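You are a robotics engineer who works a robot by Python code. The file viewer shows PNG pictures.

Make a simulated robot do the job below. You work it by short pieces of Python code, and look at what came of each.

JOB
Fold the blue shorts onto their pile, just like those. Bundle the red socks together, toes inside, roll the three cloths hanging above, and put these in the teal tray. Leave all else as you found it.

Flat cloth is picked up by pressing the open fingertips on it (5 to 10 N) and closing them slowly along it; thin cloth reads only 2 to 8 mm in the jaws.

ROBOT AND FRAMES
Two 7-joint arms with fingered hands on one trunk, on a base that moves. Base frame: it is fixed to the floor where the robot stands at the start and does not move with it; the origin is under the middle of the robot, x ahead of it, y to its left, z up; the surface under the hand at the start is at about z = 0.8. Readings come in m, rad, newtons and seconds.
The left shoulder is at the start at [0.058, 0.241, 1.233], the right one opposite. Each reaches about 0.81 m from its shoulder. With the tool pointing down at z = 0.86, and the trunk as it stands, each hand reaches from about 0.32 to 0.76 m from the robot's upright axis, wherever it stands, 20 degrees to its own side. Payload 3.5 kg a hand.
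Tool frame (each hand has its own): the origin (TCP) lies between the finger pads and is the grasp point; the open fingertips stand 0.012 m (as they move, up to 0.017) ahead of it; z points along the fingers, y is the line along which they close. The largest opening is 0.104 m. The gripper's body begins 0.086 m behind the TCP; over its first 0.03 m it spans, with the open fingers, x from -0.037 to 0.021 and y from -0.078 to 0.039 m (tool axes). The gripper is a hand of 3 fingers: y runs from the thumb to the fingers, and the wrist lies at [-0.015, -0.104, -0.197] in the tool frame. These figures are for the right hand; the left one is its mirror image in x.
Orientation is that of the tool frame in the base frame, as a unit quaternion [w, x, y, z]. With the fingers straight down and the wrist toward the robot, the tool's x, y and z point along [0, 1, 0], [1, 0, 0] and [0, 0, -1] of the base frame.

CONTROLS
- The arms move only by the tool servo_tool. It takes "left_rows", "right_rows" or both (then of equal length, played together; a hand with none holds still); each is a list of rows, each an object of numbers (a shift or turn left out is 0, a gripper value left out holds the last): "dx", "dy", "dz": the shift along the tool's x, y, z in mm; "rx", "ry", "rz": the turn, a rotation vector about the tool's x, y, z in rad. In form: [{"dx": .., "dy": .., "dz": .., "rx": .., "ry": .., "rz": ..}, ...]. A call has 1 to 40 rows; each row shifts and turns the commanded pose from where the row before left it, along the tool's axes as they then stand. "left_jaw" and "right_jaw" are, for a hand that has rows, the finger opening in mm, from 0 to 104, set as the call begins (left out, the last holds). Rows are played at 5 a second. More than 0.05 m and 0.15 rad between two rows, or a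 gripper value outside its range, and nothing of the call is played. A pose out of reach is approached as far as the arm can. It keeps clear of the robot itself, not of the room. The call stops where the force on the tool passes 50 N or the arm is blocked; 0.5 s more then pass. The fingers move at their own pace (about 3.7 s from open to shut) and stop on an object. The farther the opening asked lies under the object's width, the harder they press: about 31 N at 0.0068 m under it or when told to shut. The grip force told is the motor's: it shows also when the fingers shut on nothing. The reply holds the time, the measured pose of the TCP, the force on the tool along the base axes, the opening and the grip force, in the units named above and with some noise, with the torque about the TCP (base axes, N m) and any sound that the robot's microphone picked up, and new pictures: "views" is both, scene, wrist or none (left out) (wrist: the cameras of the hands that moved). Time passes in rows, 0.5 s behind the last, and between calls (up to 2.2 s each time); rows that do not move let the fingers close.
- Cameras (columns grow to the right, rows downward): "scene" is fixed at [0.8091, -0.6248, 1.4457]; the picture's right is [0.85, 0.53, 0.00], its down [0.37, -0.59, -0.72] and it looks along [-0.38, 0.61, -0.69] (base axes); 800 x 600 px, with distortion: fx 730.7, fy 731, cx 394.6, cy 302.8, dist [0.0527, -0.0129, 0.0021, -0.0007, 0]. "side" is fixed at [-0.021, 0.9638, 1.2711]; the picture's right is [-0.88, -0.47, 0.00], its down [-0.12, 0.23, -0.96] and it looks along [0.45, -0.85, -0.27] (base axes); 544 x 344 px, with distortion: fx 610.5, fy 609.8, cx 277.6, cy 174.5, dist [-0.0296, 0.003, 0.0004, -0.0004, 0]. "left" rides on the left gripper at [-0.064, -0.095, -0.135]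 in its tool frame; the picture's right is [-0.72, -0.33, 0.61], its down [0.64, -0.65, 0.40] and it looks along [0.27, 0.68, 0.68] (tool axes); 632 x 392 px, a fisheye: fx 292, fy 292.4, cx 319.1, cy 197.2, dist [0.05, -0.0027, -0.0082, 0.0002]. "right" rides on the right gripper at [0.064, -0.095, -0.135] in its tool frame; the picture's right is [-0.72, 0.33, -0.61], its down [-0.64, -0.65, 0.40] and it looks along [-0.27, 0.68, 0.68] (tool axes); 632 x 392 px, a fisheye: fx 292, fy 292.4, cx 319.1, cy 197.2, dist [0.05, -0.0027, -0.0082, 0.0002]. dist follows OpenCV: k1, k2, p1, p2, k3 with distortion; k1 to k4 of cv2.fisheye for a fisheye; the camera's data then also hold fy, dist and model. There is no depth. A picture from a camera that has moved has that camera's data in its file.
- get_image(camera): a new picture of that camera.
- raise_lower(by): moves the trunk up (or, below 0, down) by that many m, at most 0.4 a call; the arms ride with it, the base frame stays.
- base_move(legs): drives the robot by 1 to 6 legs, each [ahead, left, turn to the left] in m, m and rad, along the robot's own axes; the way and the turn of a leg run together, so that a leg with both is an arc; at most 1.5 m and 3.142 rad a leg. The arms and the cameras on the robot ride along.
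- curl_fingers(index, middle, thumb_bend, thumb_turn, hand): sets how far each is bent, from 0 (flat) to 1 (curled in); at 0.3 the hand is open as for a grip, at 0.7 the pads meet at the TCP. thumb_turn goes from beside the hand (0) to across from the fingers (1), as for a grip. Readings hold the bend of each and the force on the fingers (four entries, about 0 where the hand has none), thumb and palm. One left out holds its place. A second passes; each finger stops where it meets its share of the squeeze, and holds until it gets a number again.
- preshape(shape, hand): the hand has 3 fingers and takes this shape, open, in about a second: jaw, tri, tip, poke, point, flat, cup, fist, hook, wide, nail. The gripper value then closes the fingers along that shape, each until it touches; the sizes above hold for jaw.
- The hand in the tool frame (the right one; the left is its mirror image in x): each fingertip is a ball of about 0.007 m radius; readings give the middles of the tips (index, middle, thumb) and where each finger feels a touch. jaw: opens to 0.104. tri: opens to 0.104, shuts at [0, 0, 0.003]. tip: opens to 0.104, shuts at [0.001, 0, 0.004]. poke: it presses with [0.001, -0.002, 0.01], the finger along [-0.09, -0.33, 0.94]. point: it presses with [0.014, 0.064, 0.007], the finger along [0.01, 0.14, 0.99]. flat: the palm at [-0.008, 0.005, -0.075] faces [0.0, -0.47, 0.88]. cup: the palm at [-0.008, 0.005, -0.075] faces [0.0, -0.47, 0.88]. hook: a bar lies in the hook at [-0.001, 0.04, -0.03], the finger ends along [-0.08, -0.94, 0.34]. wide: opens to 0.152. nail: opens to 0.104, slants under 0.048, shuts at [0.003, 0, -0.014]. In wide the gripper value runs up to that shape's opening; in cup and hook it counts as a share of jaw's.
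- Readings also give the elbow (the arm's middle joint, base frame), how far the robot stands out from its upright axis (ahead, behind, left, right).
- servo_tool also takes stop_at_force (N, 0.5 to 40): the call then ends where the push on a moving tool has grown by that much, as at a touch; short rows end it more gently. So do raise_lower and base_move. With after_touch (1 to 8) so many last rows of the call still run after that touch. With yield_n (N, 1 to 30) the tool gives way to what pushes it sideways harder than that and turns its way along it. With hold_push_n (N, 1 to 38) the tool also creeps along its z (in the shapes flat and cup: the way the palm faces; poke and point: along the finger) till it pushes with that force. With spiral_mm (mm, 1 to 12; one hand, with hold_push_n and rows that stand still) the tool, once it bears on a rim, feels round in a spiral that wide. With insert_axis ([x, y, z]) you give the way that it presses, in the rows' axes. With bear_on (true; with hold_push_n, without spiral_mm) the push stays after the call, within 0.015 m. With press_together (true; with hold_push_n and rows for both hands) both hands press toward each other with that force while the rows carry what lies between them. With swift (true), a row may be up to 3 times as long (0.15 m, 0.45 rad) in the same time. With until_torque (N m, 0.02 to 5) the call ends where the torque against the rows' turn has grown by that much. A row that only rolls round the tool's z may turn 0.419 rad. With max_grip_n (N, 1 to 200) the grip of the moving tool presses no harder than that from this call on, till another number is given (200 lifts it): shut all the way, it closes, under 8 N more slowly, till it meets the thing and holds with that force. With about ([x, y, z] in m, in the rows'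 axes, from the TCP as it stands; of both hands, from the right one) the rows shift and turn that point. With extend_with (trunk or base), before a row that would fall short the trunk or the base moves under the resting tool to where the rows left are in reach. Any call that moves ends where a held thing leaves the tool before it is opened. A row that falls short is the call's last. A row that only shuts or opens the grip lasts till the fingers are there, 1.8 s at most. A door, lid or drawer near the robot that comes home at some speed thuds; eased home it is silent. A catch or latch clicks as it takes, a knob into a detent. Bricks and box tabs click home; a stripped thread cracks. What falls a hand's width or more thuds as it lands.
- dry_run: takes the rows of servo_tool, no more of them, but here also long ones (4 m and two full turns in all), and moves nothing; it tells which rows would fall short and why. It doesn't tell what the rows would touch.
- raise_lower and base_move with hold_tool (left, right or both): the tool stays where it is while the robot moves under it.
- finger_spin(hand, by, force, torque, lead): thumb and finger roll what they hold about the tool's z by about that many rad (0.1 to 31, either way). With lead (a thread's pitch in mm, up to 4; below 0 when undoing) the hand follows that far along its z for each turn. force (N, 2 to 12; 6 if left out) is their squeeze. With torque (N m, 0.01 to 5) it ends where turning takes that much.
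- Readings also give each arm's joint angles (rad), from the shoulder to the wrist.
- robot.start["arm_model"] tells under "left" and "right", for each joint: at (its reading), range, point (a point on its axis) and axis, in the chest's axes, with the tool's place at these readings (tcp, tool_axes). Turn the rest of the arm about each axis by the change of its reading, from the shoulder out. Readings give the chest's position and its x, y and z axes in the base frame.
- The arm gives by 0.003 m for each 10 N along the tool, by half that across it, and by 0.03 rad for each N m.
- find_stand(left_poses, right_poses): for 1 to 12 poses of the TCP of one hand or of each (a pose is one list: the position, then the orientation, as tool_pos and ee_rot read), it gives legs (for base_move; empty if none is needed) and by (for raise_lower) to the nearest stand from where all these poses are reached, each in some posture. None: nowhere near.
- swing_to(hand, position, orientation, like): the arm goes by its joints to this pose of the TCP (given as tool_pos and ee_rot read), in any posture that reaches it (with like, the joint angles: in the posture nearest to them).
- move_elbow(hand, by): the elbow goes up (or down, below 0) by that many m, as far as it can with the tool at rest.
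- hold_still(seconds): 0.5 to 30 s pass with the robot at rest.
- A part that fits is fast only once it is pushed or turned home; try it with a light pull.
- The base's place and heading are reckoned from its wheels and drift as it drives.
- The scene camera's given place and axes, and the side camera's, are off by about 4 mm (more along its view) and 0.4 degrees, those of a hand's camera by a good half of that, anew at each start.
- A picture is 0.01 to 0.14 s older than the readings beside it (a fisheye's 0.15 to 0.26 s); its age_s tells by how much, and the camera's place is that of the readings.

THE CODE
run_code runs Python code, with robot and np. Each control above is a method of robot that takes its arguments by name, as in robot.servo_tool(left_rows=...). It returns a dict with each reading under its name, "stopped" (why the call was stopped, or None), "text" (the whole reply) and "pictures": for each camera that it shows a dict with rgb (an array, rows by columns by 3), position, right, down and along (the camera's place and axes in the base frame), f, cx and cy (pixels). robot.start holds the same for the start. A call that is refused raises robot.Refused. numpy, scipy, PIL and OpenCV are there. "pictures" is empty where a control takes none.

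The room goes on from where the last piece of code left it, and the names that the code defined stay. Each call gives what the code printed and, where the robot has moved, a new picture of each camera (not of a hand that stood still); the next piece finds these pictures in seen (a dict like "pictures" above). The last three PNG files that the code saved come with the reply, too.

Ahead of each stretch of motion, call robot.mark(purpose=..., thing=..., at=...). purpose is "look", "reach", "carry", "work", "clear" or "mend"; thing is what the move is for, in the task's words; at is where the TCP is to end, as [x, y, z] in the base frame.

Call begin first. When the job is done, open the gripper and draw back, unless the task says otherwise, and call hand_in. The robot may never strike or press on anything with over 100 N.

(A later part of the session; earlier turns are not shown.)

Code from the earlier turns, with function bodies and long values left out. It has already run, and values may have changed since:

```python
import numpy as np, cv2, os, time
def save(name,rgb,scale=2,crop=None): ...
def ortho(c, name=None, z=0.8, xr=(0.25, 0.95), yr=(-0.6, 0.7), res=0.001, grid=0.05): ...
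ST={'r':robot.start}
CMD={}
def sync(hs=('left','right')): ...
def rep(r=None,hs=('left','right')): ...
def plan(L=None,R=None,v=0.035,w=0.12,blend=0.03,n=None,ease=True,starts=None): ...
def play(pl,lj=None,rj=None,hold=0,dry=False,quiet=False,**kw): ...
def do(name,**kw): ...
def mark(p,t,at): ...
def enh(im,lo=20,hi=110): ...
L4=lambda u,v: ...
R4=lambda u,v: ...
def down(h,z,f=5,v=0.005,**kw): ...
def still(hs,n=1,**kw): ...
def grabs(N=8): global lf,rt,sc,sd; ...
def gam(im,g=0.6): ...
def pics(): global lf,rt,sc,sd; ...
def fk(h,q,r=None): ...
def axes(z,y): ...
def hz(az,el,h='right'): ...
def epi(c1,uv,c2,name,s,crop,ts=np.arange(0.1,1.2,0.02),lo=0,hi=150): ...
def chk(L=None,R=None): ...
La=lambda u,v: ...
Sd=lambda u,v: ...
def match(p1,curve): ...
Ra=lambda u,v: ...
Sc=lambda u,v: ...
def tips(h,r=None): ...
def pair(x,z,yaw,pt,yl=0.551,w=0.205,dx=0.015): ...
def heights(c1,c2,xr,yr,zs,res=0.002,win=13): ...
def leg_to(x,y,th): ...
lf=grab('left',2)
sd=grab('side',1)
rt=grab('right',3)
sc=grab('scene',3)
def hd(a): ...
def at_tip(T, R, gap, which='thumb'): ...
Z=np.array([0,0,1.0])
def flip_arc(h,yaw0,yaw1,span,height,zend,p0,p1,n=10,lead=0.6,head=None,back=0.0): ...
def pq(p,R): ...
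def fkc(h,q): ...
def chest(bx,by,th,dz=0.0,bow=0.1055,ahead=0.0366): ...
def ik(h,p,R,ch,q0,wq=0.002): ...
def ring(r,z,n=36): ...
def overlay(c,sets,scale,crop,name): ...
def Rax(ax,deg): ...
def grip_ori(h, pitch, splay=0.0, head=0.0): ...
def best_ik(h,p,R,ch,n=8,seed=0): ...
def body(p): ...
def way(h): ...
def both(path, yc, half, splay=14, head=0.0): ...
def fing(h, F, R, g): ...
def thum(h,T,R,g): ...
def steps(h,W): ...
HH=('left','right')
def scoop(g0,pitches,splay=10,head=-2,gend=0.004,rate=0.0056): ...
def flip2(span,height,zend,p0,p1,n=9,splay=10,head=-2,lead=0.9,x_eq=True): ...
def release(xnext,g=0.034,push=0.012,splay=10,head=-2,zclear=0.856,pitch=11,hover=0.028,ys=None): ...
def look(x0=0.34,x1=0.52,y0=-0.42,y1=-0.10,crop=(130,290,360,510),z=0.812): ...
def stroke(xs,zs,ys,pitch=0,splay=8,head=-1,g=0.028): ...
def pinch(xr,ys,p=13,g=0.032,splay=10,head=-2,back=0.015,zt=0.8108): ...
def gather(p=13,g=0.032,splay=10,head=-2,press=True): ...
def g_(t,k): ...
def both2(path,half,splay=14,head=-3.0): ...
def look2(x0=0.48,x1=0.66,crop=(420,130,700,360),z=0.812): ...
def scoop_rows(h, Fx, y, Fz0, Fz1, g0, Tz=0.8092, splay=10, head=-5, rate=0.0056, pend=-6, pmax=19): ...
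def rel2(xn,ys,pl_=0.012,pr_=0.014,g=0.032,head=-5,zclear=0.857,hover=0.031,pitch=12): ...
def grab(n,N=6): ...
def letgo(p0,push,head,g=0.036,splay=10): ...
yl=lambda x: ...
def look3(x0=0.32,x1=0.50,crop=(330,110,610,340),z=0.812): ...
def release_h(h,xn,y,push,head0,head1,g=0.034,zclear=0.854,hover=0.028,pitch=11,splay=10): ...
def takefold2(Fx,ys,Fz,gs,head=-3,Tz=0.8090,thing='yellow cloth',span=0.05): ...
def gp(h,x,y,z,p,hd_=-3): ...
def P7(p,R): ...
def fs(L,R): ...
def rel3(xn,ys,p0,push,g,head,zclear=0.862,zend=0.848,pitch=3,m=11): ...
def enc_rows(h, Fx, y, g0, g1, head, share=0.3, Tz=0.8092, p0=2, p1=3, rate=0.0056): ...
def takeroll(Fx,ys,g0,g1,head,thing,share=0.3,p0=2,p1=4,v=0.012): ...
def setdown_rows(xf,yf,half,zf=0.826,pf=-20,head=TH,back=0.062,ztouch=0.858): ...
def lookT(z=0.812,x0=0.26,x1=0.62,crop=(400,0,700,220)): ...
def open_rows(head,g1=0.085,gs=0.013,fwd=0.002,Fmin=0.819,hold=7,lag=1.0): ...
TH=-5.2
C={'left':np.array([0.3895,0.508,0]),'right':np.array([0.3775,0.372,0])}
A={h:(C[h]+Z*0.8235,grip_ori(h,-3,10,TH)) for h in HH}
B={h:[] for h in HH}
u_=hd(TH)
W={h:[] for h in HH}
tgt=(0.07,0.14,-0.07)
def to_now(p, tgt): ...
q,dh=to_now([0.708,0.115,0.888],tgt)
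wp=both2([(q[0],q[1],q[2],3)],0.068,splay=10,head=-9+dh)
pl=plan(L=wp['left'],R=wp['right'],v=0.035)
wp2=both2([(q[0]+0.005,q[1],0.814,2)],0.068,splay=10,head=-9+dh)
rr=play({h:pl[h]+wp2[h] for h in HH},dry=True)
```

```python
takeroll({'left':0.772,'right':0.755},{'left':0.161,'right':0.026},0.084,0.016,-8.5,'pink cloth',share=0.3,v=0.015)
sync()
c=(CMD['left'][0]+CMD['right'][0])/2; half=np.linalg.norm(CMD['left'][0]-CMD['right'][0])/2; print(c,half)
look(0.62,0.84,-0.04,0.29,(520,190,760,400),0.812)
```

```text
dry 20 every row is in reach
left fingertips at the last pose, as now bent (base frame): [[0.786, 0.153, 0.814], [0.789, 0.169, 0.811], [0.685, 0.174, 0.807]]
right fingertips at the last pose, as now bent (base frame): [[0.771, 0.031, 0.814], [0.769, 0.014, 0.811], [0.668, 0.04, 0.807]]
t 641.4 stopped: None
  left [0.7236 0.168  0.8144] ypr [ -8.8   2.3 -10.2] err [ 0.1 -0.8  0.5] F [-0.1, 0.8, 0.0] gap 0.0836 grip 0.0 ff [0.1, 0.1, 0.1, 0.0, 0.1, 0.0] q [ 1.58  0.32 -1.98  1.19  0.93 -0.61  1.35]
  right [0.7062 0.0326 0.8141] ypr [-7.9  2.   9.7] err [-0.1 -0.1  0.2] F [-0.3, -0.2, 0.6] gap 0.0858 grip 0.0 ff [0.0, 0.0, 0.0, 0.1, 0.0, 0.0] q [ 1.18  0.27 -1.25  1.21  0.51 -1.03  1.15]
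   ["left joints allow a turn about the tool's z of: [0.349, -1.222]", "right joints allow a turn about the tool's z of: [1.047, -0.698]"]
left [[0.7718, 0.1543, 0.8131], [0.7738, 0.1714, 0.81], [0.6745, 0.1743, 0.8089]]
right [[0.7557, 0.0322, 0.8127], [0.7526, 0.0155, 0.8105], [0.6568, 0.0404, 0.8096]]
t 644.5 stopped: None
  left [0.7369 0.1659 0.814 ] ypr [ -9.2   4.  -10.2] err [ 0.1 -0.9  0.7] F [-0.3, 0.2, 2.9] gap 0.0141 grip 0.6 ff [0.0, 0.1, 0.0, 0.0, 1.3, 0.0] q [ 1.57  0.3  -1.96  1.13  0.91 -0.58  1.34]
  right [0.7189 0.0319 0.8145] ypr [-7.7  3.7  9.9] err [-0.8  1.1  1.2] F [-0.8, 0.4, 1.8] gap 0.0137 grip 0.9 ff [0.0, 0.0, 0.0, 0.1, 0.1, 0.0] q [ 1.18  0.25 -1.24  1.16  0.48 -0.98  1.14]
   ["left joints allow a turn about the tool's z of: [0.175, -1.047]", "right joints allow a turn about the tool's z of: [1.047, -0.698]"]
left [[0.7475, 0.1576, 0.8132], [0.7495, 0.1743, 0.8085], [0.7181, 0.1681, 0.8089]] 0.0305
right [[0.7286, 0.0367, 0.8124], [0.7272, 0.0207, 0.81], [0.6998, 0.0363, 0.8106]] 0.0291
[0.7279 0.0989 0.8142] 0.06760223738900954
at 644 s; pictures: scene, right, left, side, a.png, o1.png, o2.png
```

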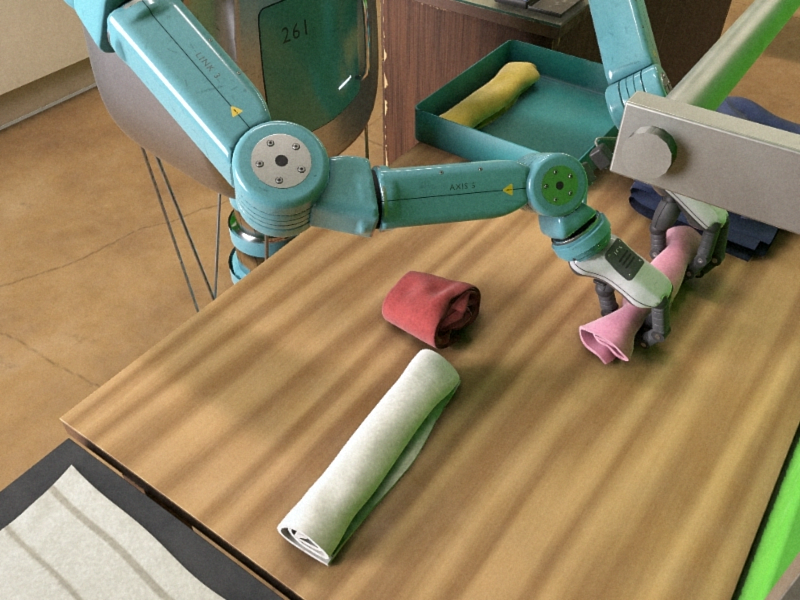

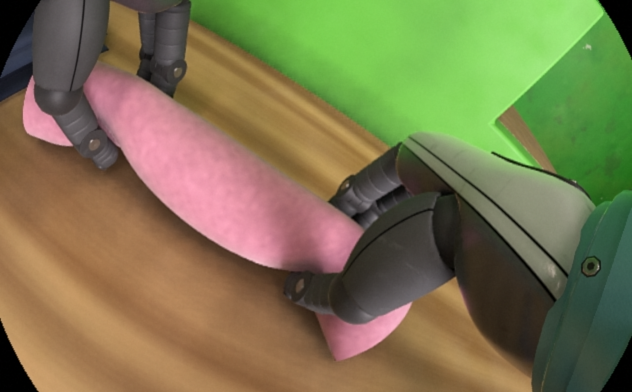

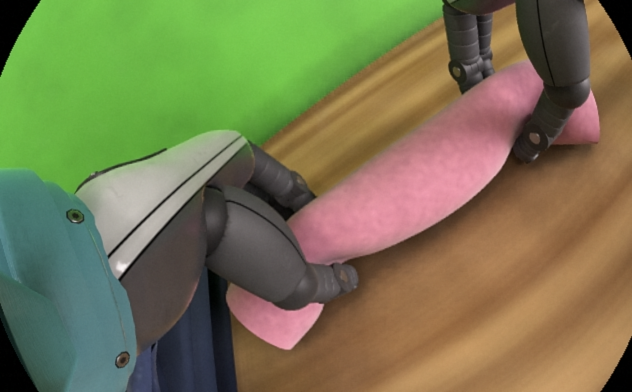

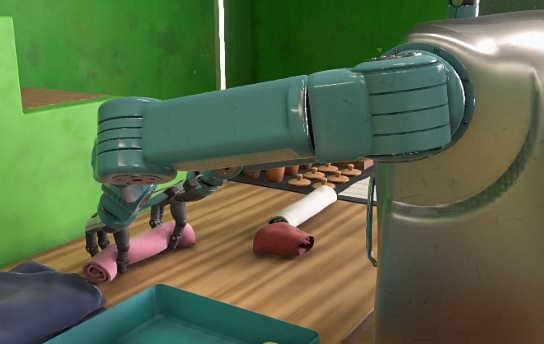

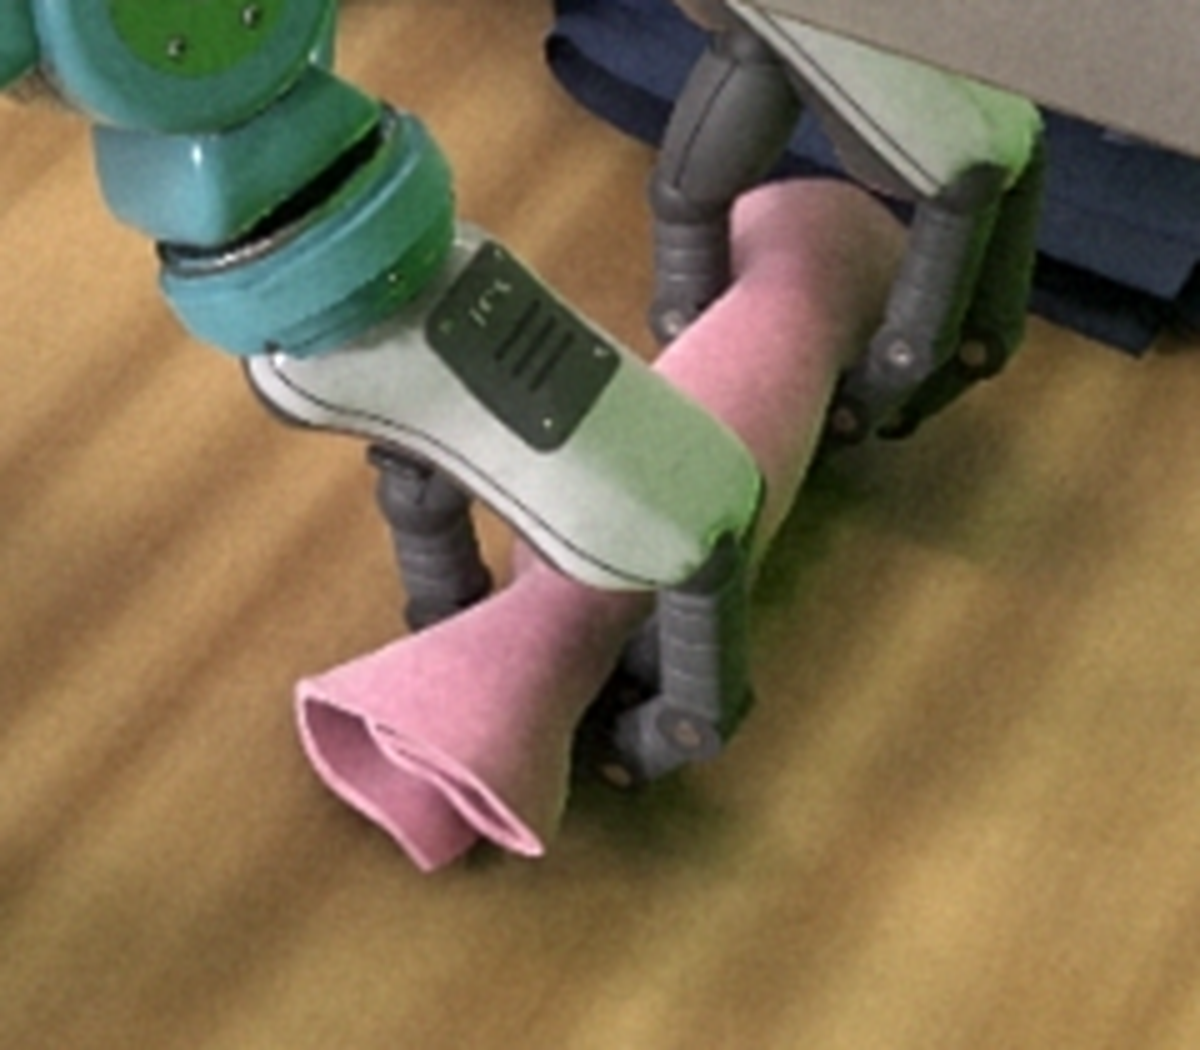

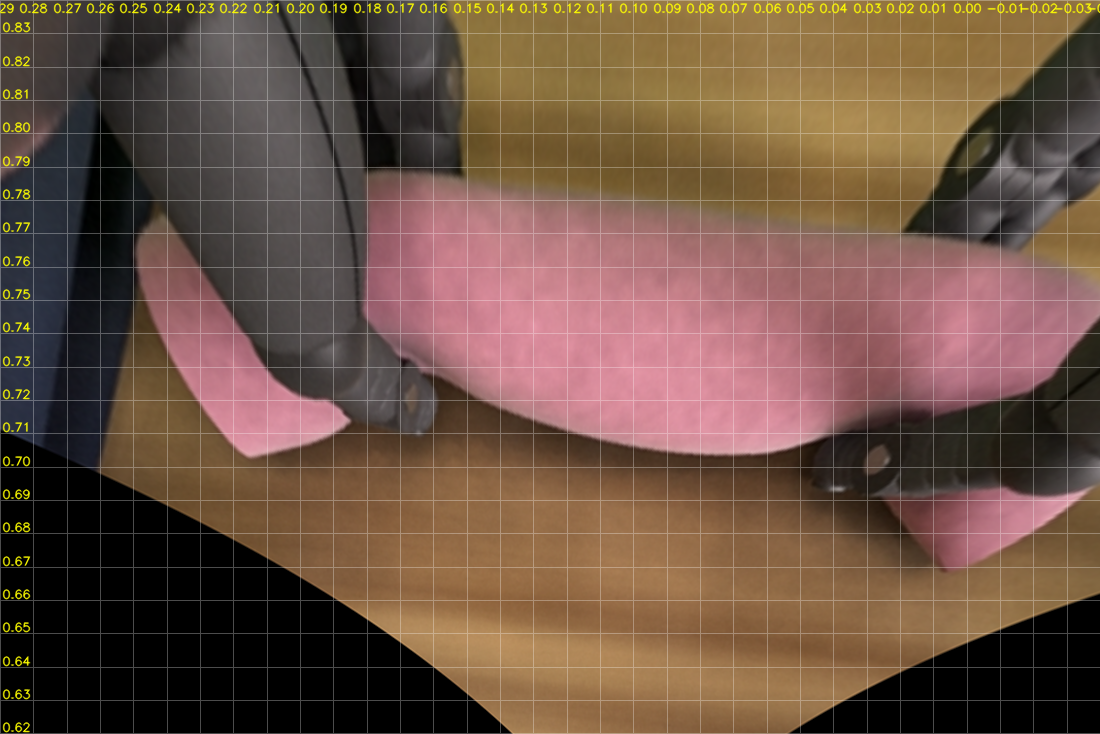

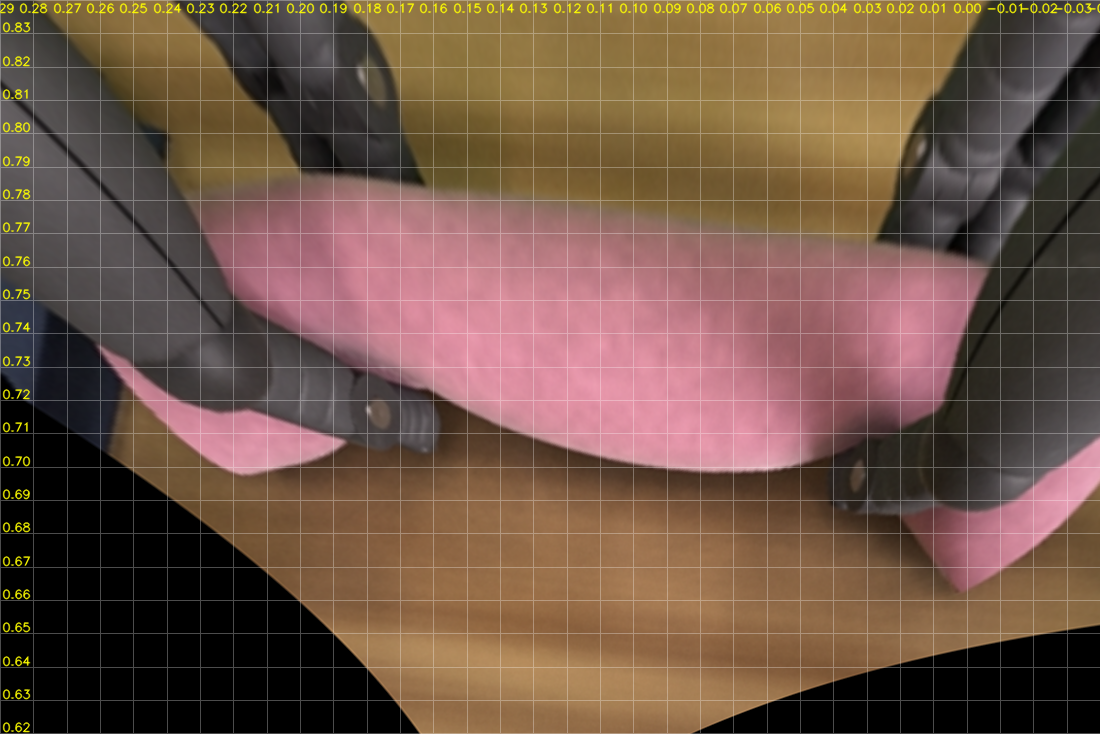

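```python
tgt=(-0.025,0.295,-0.07)
q,dh=to_now([0.455,0.438,0.93],tgt); print(q,dh)
wp=both2([(c[0]-0.004,c[1]-0.002,0.86,3),(c[0]-0.04,c[1]+0.002,0.925,2),(q[0],q[1],q[2],0)],half,splay=10,head=-8)
w3=both2([(q[0],q[1],q[2],0)],half,splay=10,head=TH+dh)
for h in HH: wp[h][-1]=w3[h][0]
pl=plan(L=wp['left'],R=wp['right'],v=0.022)
rr=play(pl,dry=True)
if 'every row' in rr['text']:
    mark('carry','pink cloth',[0.392,0.44,0.82])
    play(pl,lj=12,rj=12)
    for h in HH: 
        t=tips(h); print(h,t.round(4).tolist(), round(np.linalg.norm(t[:2].mean(0)-t[2]),4))
    pics(); save('a.png',sc['rgb'],4,(400,20,700,270)); save('b.png',sd['rgb'],4,(60,150,360,344))
```

```text
[0.5488 0.2749 0.93  ] -0.4010704565915758
dry 17 every row is in reach
left fingertips at the last pose, as now bent (base frame): [[0.565, 0.335, 0.928], [0.567, 0.352, 0.924], [0.536, 0.344, 0.926]]
right fingertips at the last pose, as now bent (base frame): [[0.552, 0.213, 0.925], [0.551, 0.197, 0.922], [0.523, 0.211, 0.925]]
t 648.3 stopped: None
  left [0.5551 0.3422 0.9302] ypr [-5.8  0.2 -9.9] err [-0.3 -0.   0.2] F [0.6, -0.5, -0.1] gap 0.0089 grip 0.0 ff [0.1, 0.0, 0.1, 0.0, 0.1, 0.0] q [ 1.92  1.19 -2.01  2.25  0.87 -0.92  1.36]
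  right [0.5422 0.2075 0.9279] ypr [-5.6  0.4  9.9] err [ 0.  -0.2 -2.1] F [0.2, 0.3, 0.4] gap 0.0085 grip 0.6 ff [0.0, 0.0, 0.0, 0.1, 0.0, 0.0] q [ 1.27  0.   -1.33  1.74  0.48 -1.7   1.55]
   ["left joints allow a turn about the tool's z of: [0.524, -2.443]", "right joints allow a turn about the tool's z of: [1.396, -2.793]"]
left [[0.5645, 0.3341, 0.927], [0.5648, 0.3523, 0.9243], [0.537, 0.3438, 0.926]] 0.0277
right [[0.5515, 0.2135, 0.9253], [0.5488, 0.1971, 0.922], [0.5241, 0.211, 0.9252]] 0.0267
at 648 s; pictures: scene, right, left, side, a.png, b.png
```

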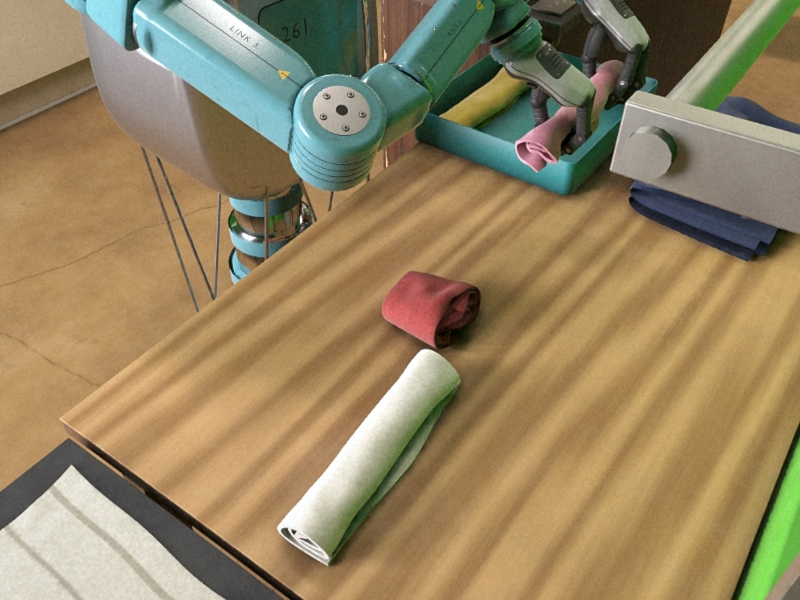

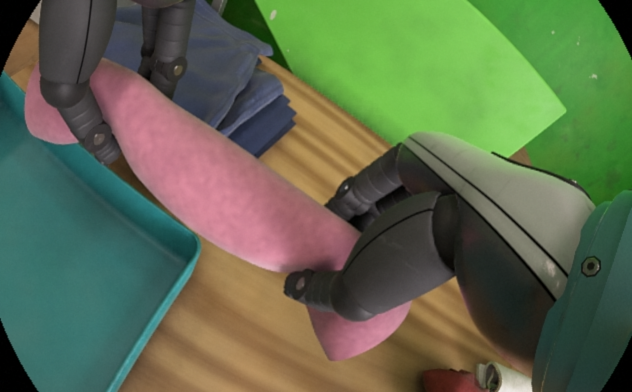

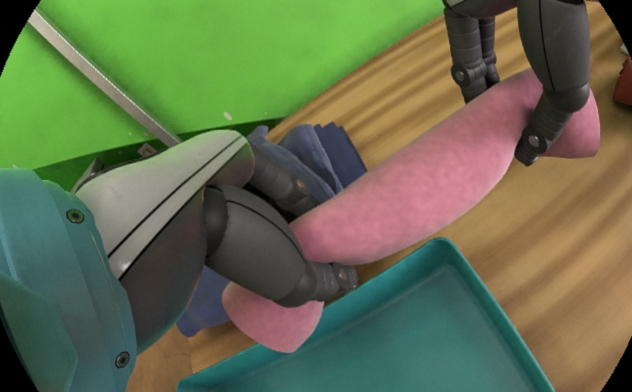

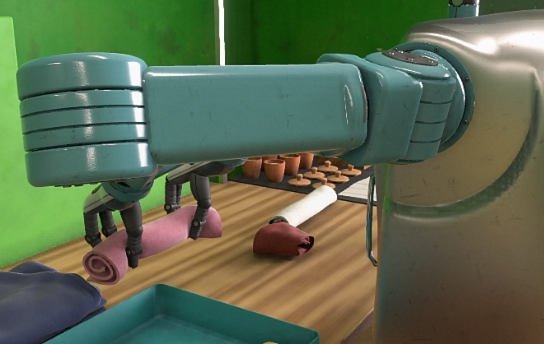

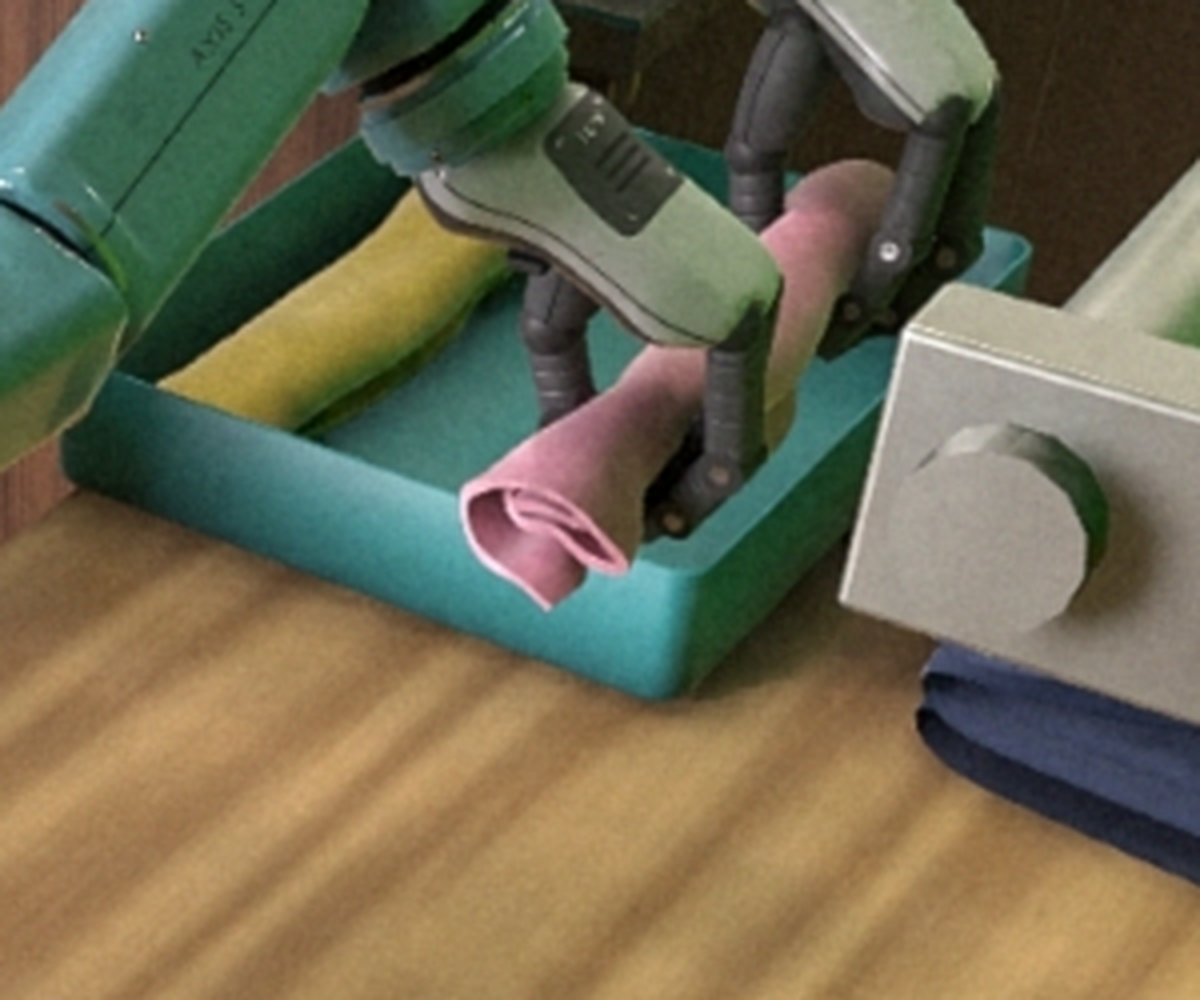

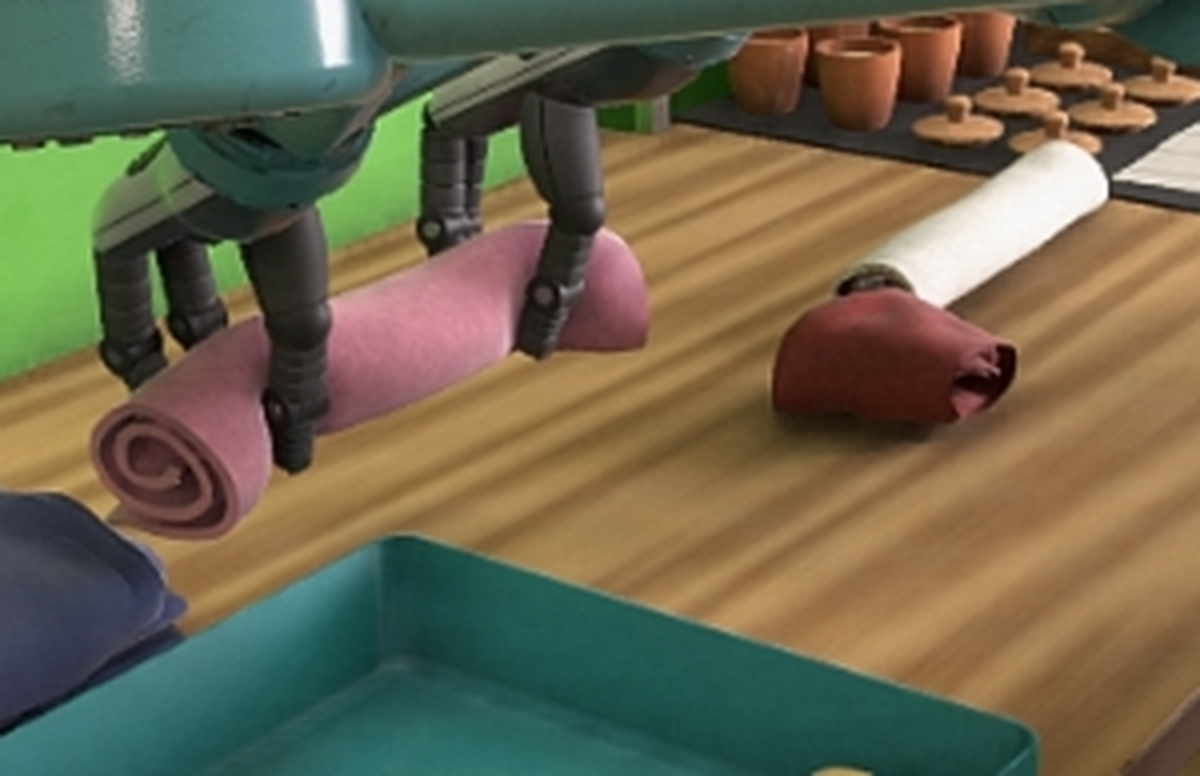

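```python
lg=leg_to(*tgt); print(lg)
r=do('base_move',legs=[lg]); sync(); rep(); print(r['robot x, y, heading'],r['left_elbow'])
pics(); save('a.png',sc['rgb'],4,(380,0,700,230))
ortho(lf,'o1.png',z=0.854,xr=(0.24,0.62),yr=(0.22,0.66),res=0.0005,grid=0.02)
ortho(rt,'o2.png',z=0.854,xr=(0.24,0.62),yr=(0.22,0.66),res=0.0005,grid=0.02)
print(lf['position'],rt['position'])
```

```text
[-0.1042770456220994, 0.1524544753799706, 0.006999999999999992]
t 650.1 stopped: None
  left [0.4606 0.5018 0.9296] ypr [-5.6  0.2 -9.9] err [0. 0. 0.] F [0.1, 0.0, -0.5] gap 0.0089 grip 0.2 ff [0.1, 0.0, 0.0, 0.1, 0.0, 0.0] q [ 1.92  1.19 -2.01  2.25  0.87 -0.92  1.36]
  right [0.4481 0.3674 0.9283] ypr [-5.3  0.4  9.8] err [0. 0. 0.] F [0.0, -0.1, 0.0] gap 0.0085 grip 0.6 ff [0.0, 0.0, 0.0, 0.0, 0.0, 0.0] q [ 1.27  0.   -1.33  1.74  0.48 -1.7   1.55]
[-0.0275, 0.3005, -0.073] [0.221, 0.792, 1.191]
[0.3633 0.4716 1.0739] [0.3567 0.4165 1.0711]
at 650 s; pictures: scene, right, left, side, a.png, o1.png, o2.png
```

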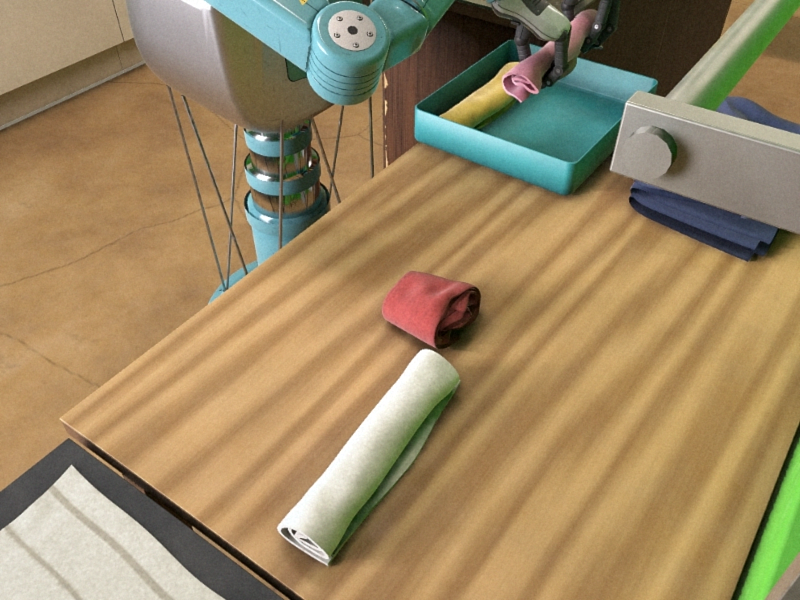

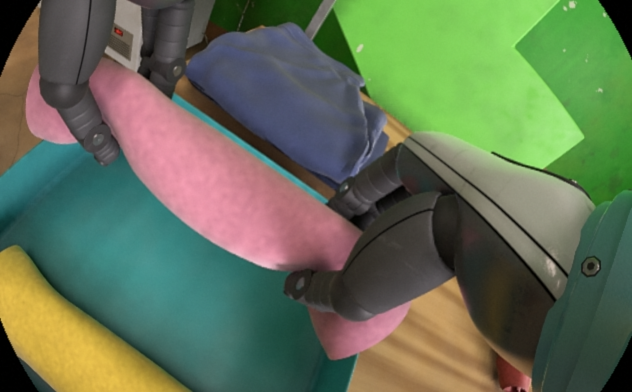

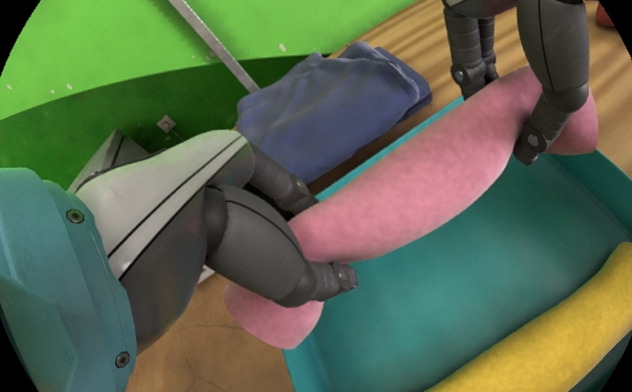

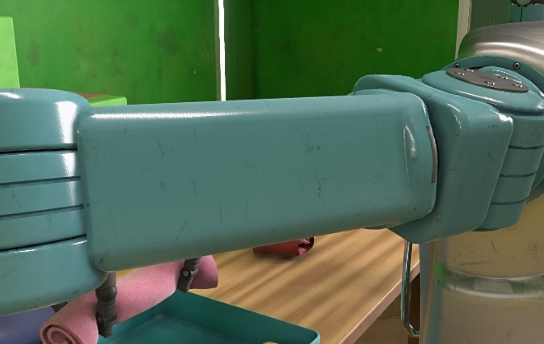

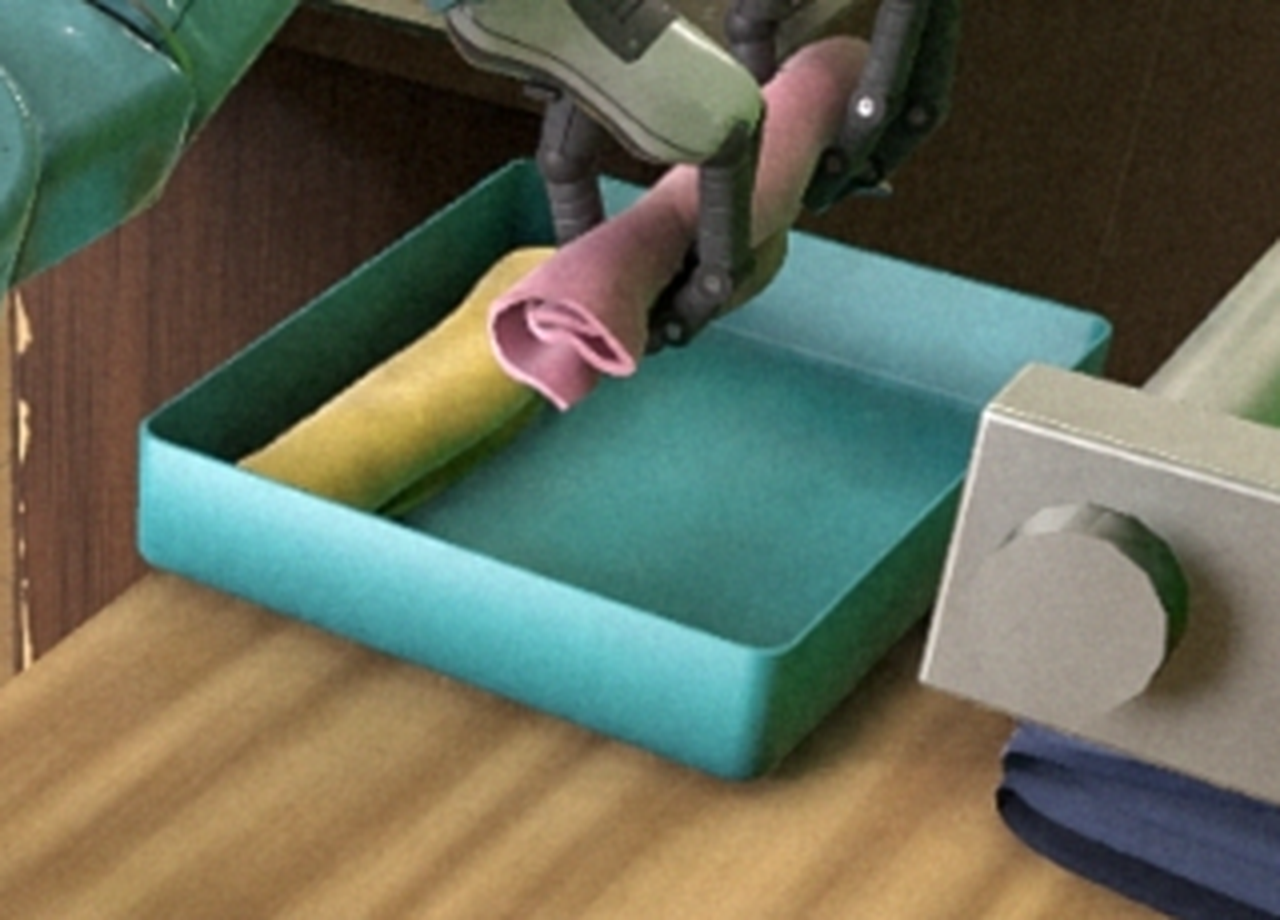

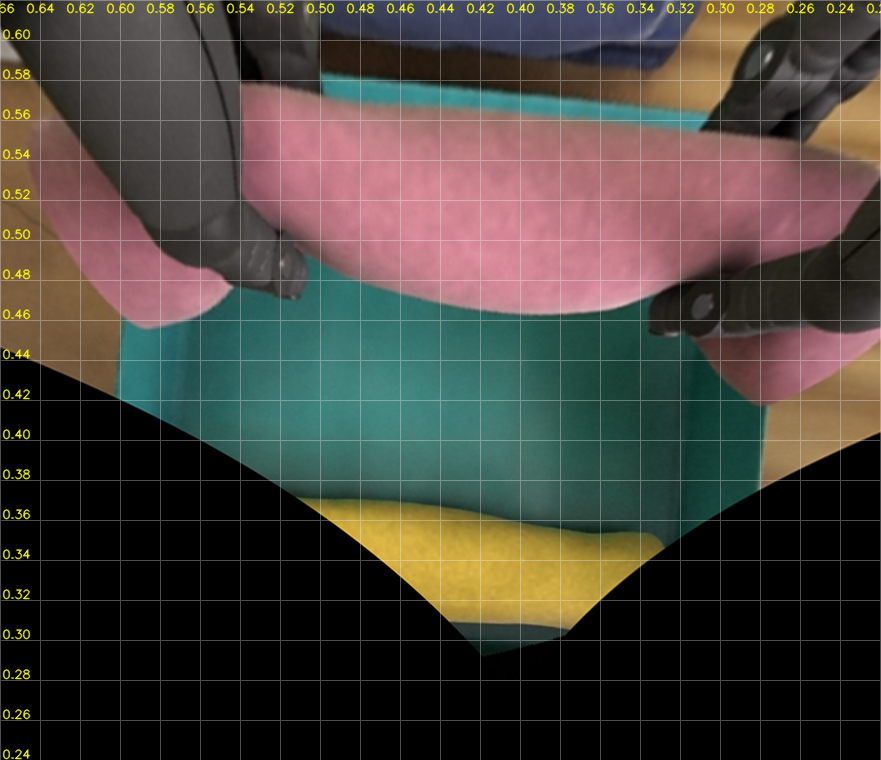

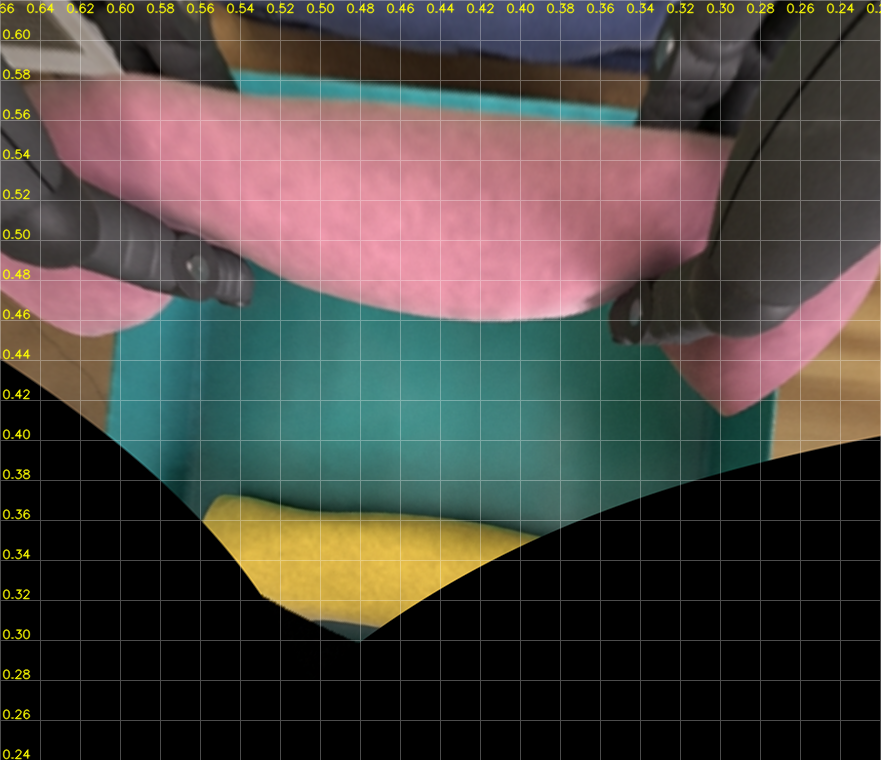

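```python
def place_path(xf,yf,half,head,zf=0.8195,pf=-4):
    u_=hd(head); F=np.array([xf,yf,0]); path=[]
    for b,z,p in ((0.052,0.868,0),(0.042,0.842,0),(0.022,zf+0.005,-2),(0,zf,pf)):
        q=F+u_*b; path.append((q[0],q[1],z,p))
    return both2(path,half,splay=10,head=head)
wp=place_path(0.388,0.441,half,TH)
pl=plan(L=wp['left'],R=wp['right'],v=0.013,w=0.07,blend=0.012)
rr=play(pl,dry=True)
if 'every row' in rr['text']:
    play(pl)
    for h in HH: print(h,tips(h).round(4).tolist())
    lookT(z=0.82,x0=0.26,x1=0.50)
```

```text
dry 12 every row is in reach
left fingertips at the last pose, as now bent (base frame): [[0.403, 0.501, 0.816], [0.404, 0.518, 0.813], [0.376, 0.509, 0.817]]
right fingertips at the last pose, as now bent (base frame): [[0.391, 0.379, 0.816], [0.389, 0.362, 0.813], [0.363, 0.376, 0.818]]
t 653.0 stopped: None
  left [0.3935 0.5085 0.8199] ypr [-4.5 -4.  -9.9] err [-0.6  0.2  0.4] F [0.5, -0.2, 0.9] gap 0.0089 grip 1.0 ff [0.0, 0.1, 0.1, 0.0, 0.0, 0.0] q [ 1.6   1.21 -2.1   2.3   0.44 -0.87  1.61]
  right [0.3819 0.3743 0.8202] ypr [-5.9 -4.1 10.2] err [0.  0.6 0.7] F [1.1, 0.1, 1.8] gap 0.0085 grip 0.5 ff [0.0, 0.0, 0.1, 0.0, 0.0, 0.0] q [ 1.05  0.03 -1.49  1.77  0.33 -1.62  1.67]
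   ["left joints allow a turn about the tool's z of: [0.698, -1.92]", "right joints allow a turn about the tool's z of: [1.396, -1.396]"]
left [[0.4028, 0.5006, 0.816], [0.4026, 0.5188, 0.8134], [0.3751, 0.5099, 0.817]]
right [[0.3909, 0.3804, 0.817], [0.3882, 0.364, 0.8137], [0.3622, 0.3764, 0.8185]]
at 653 s; pictures: scene, right, left, side, a.png, o1.png, o2.png
```

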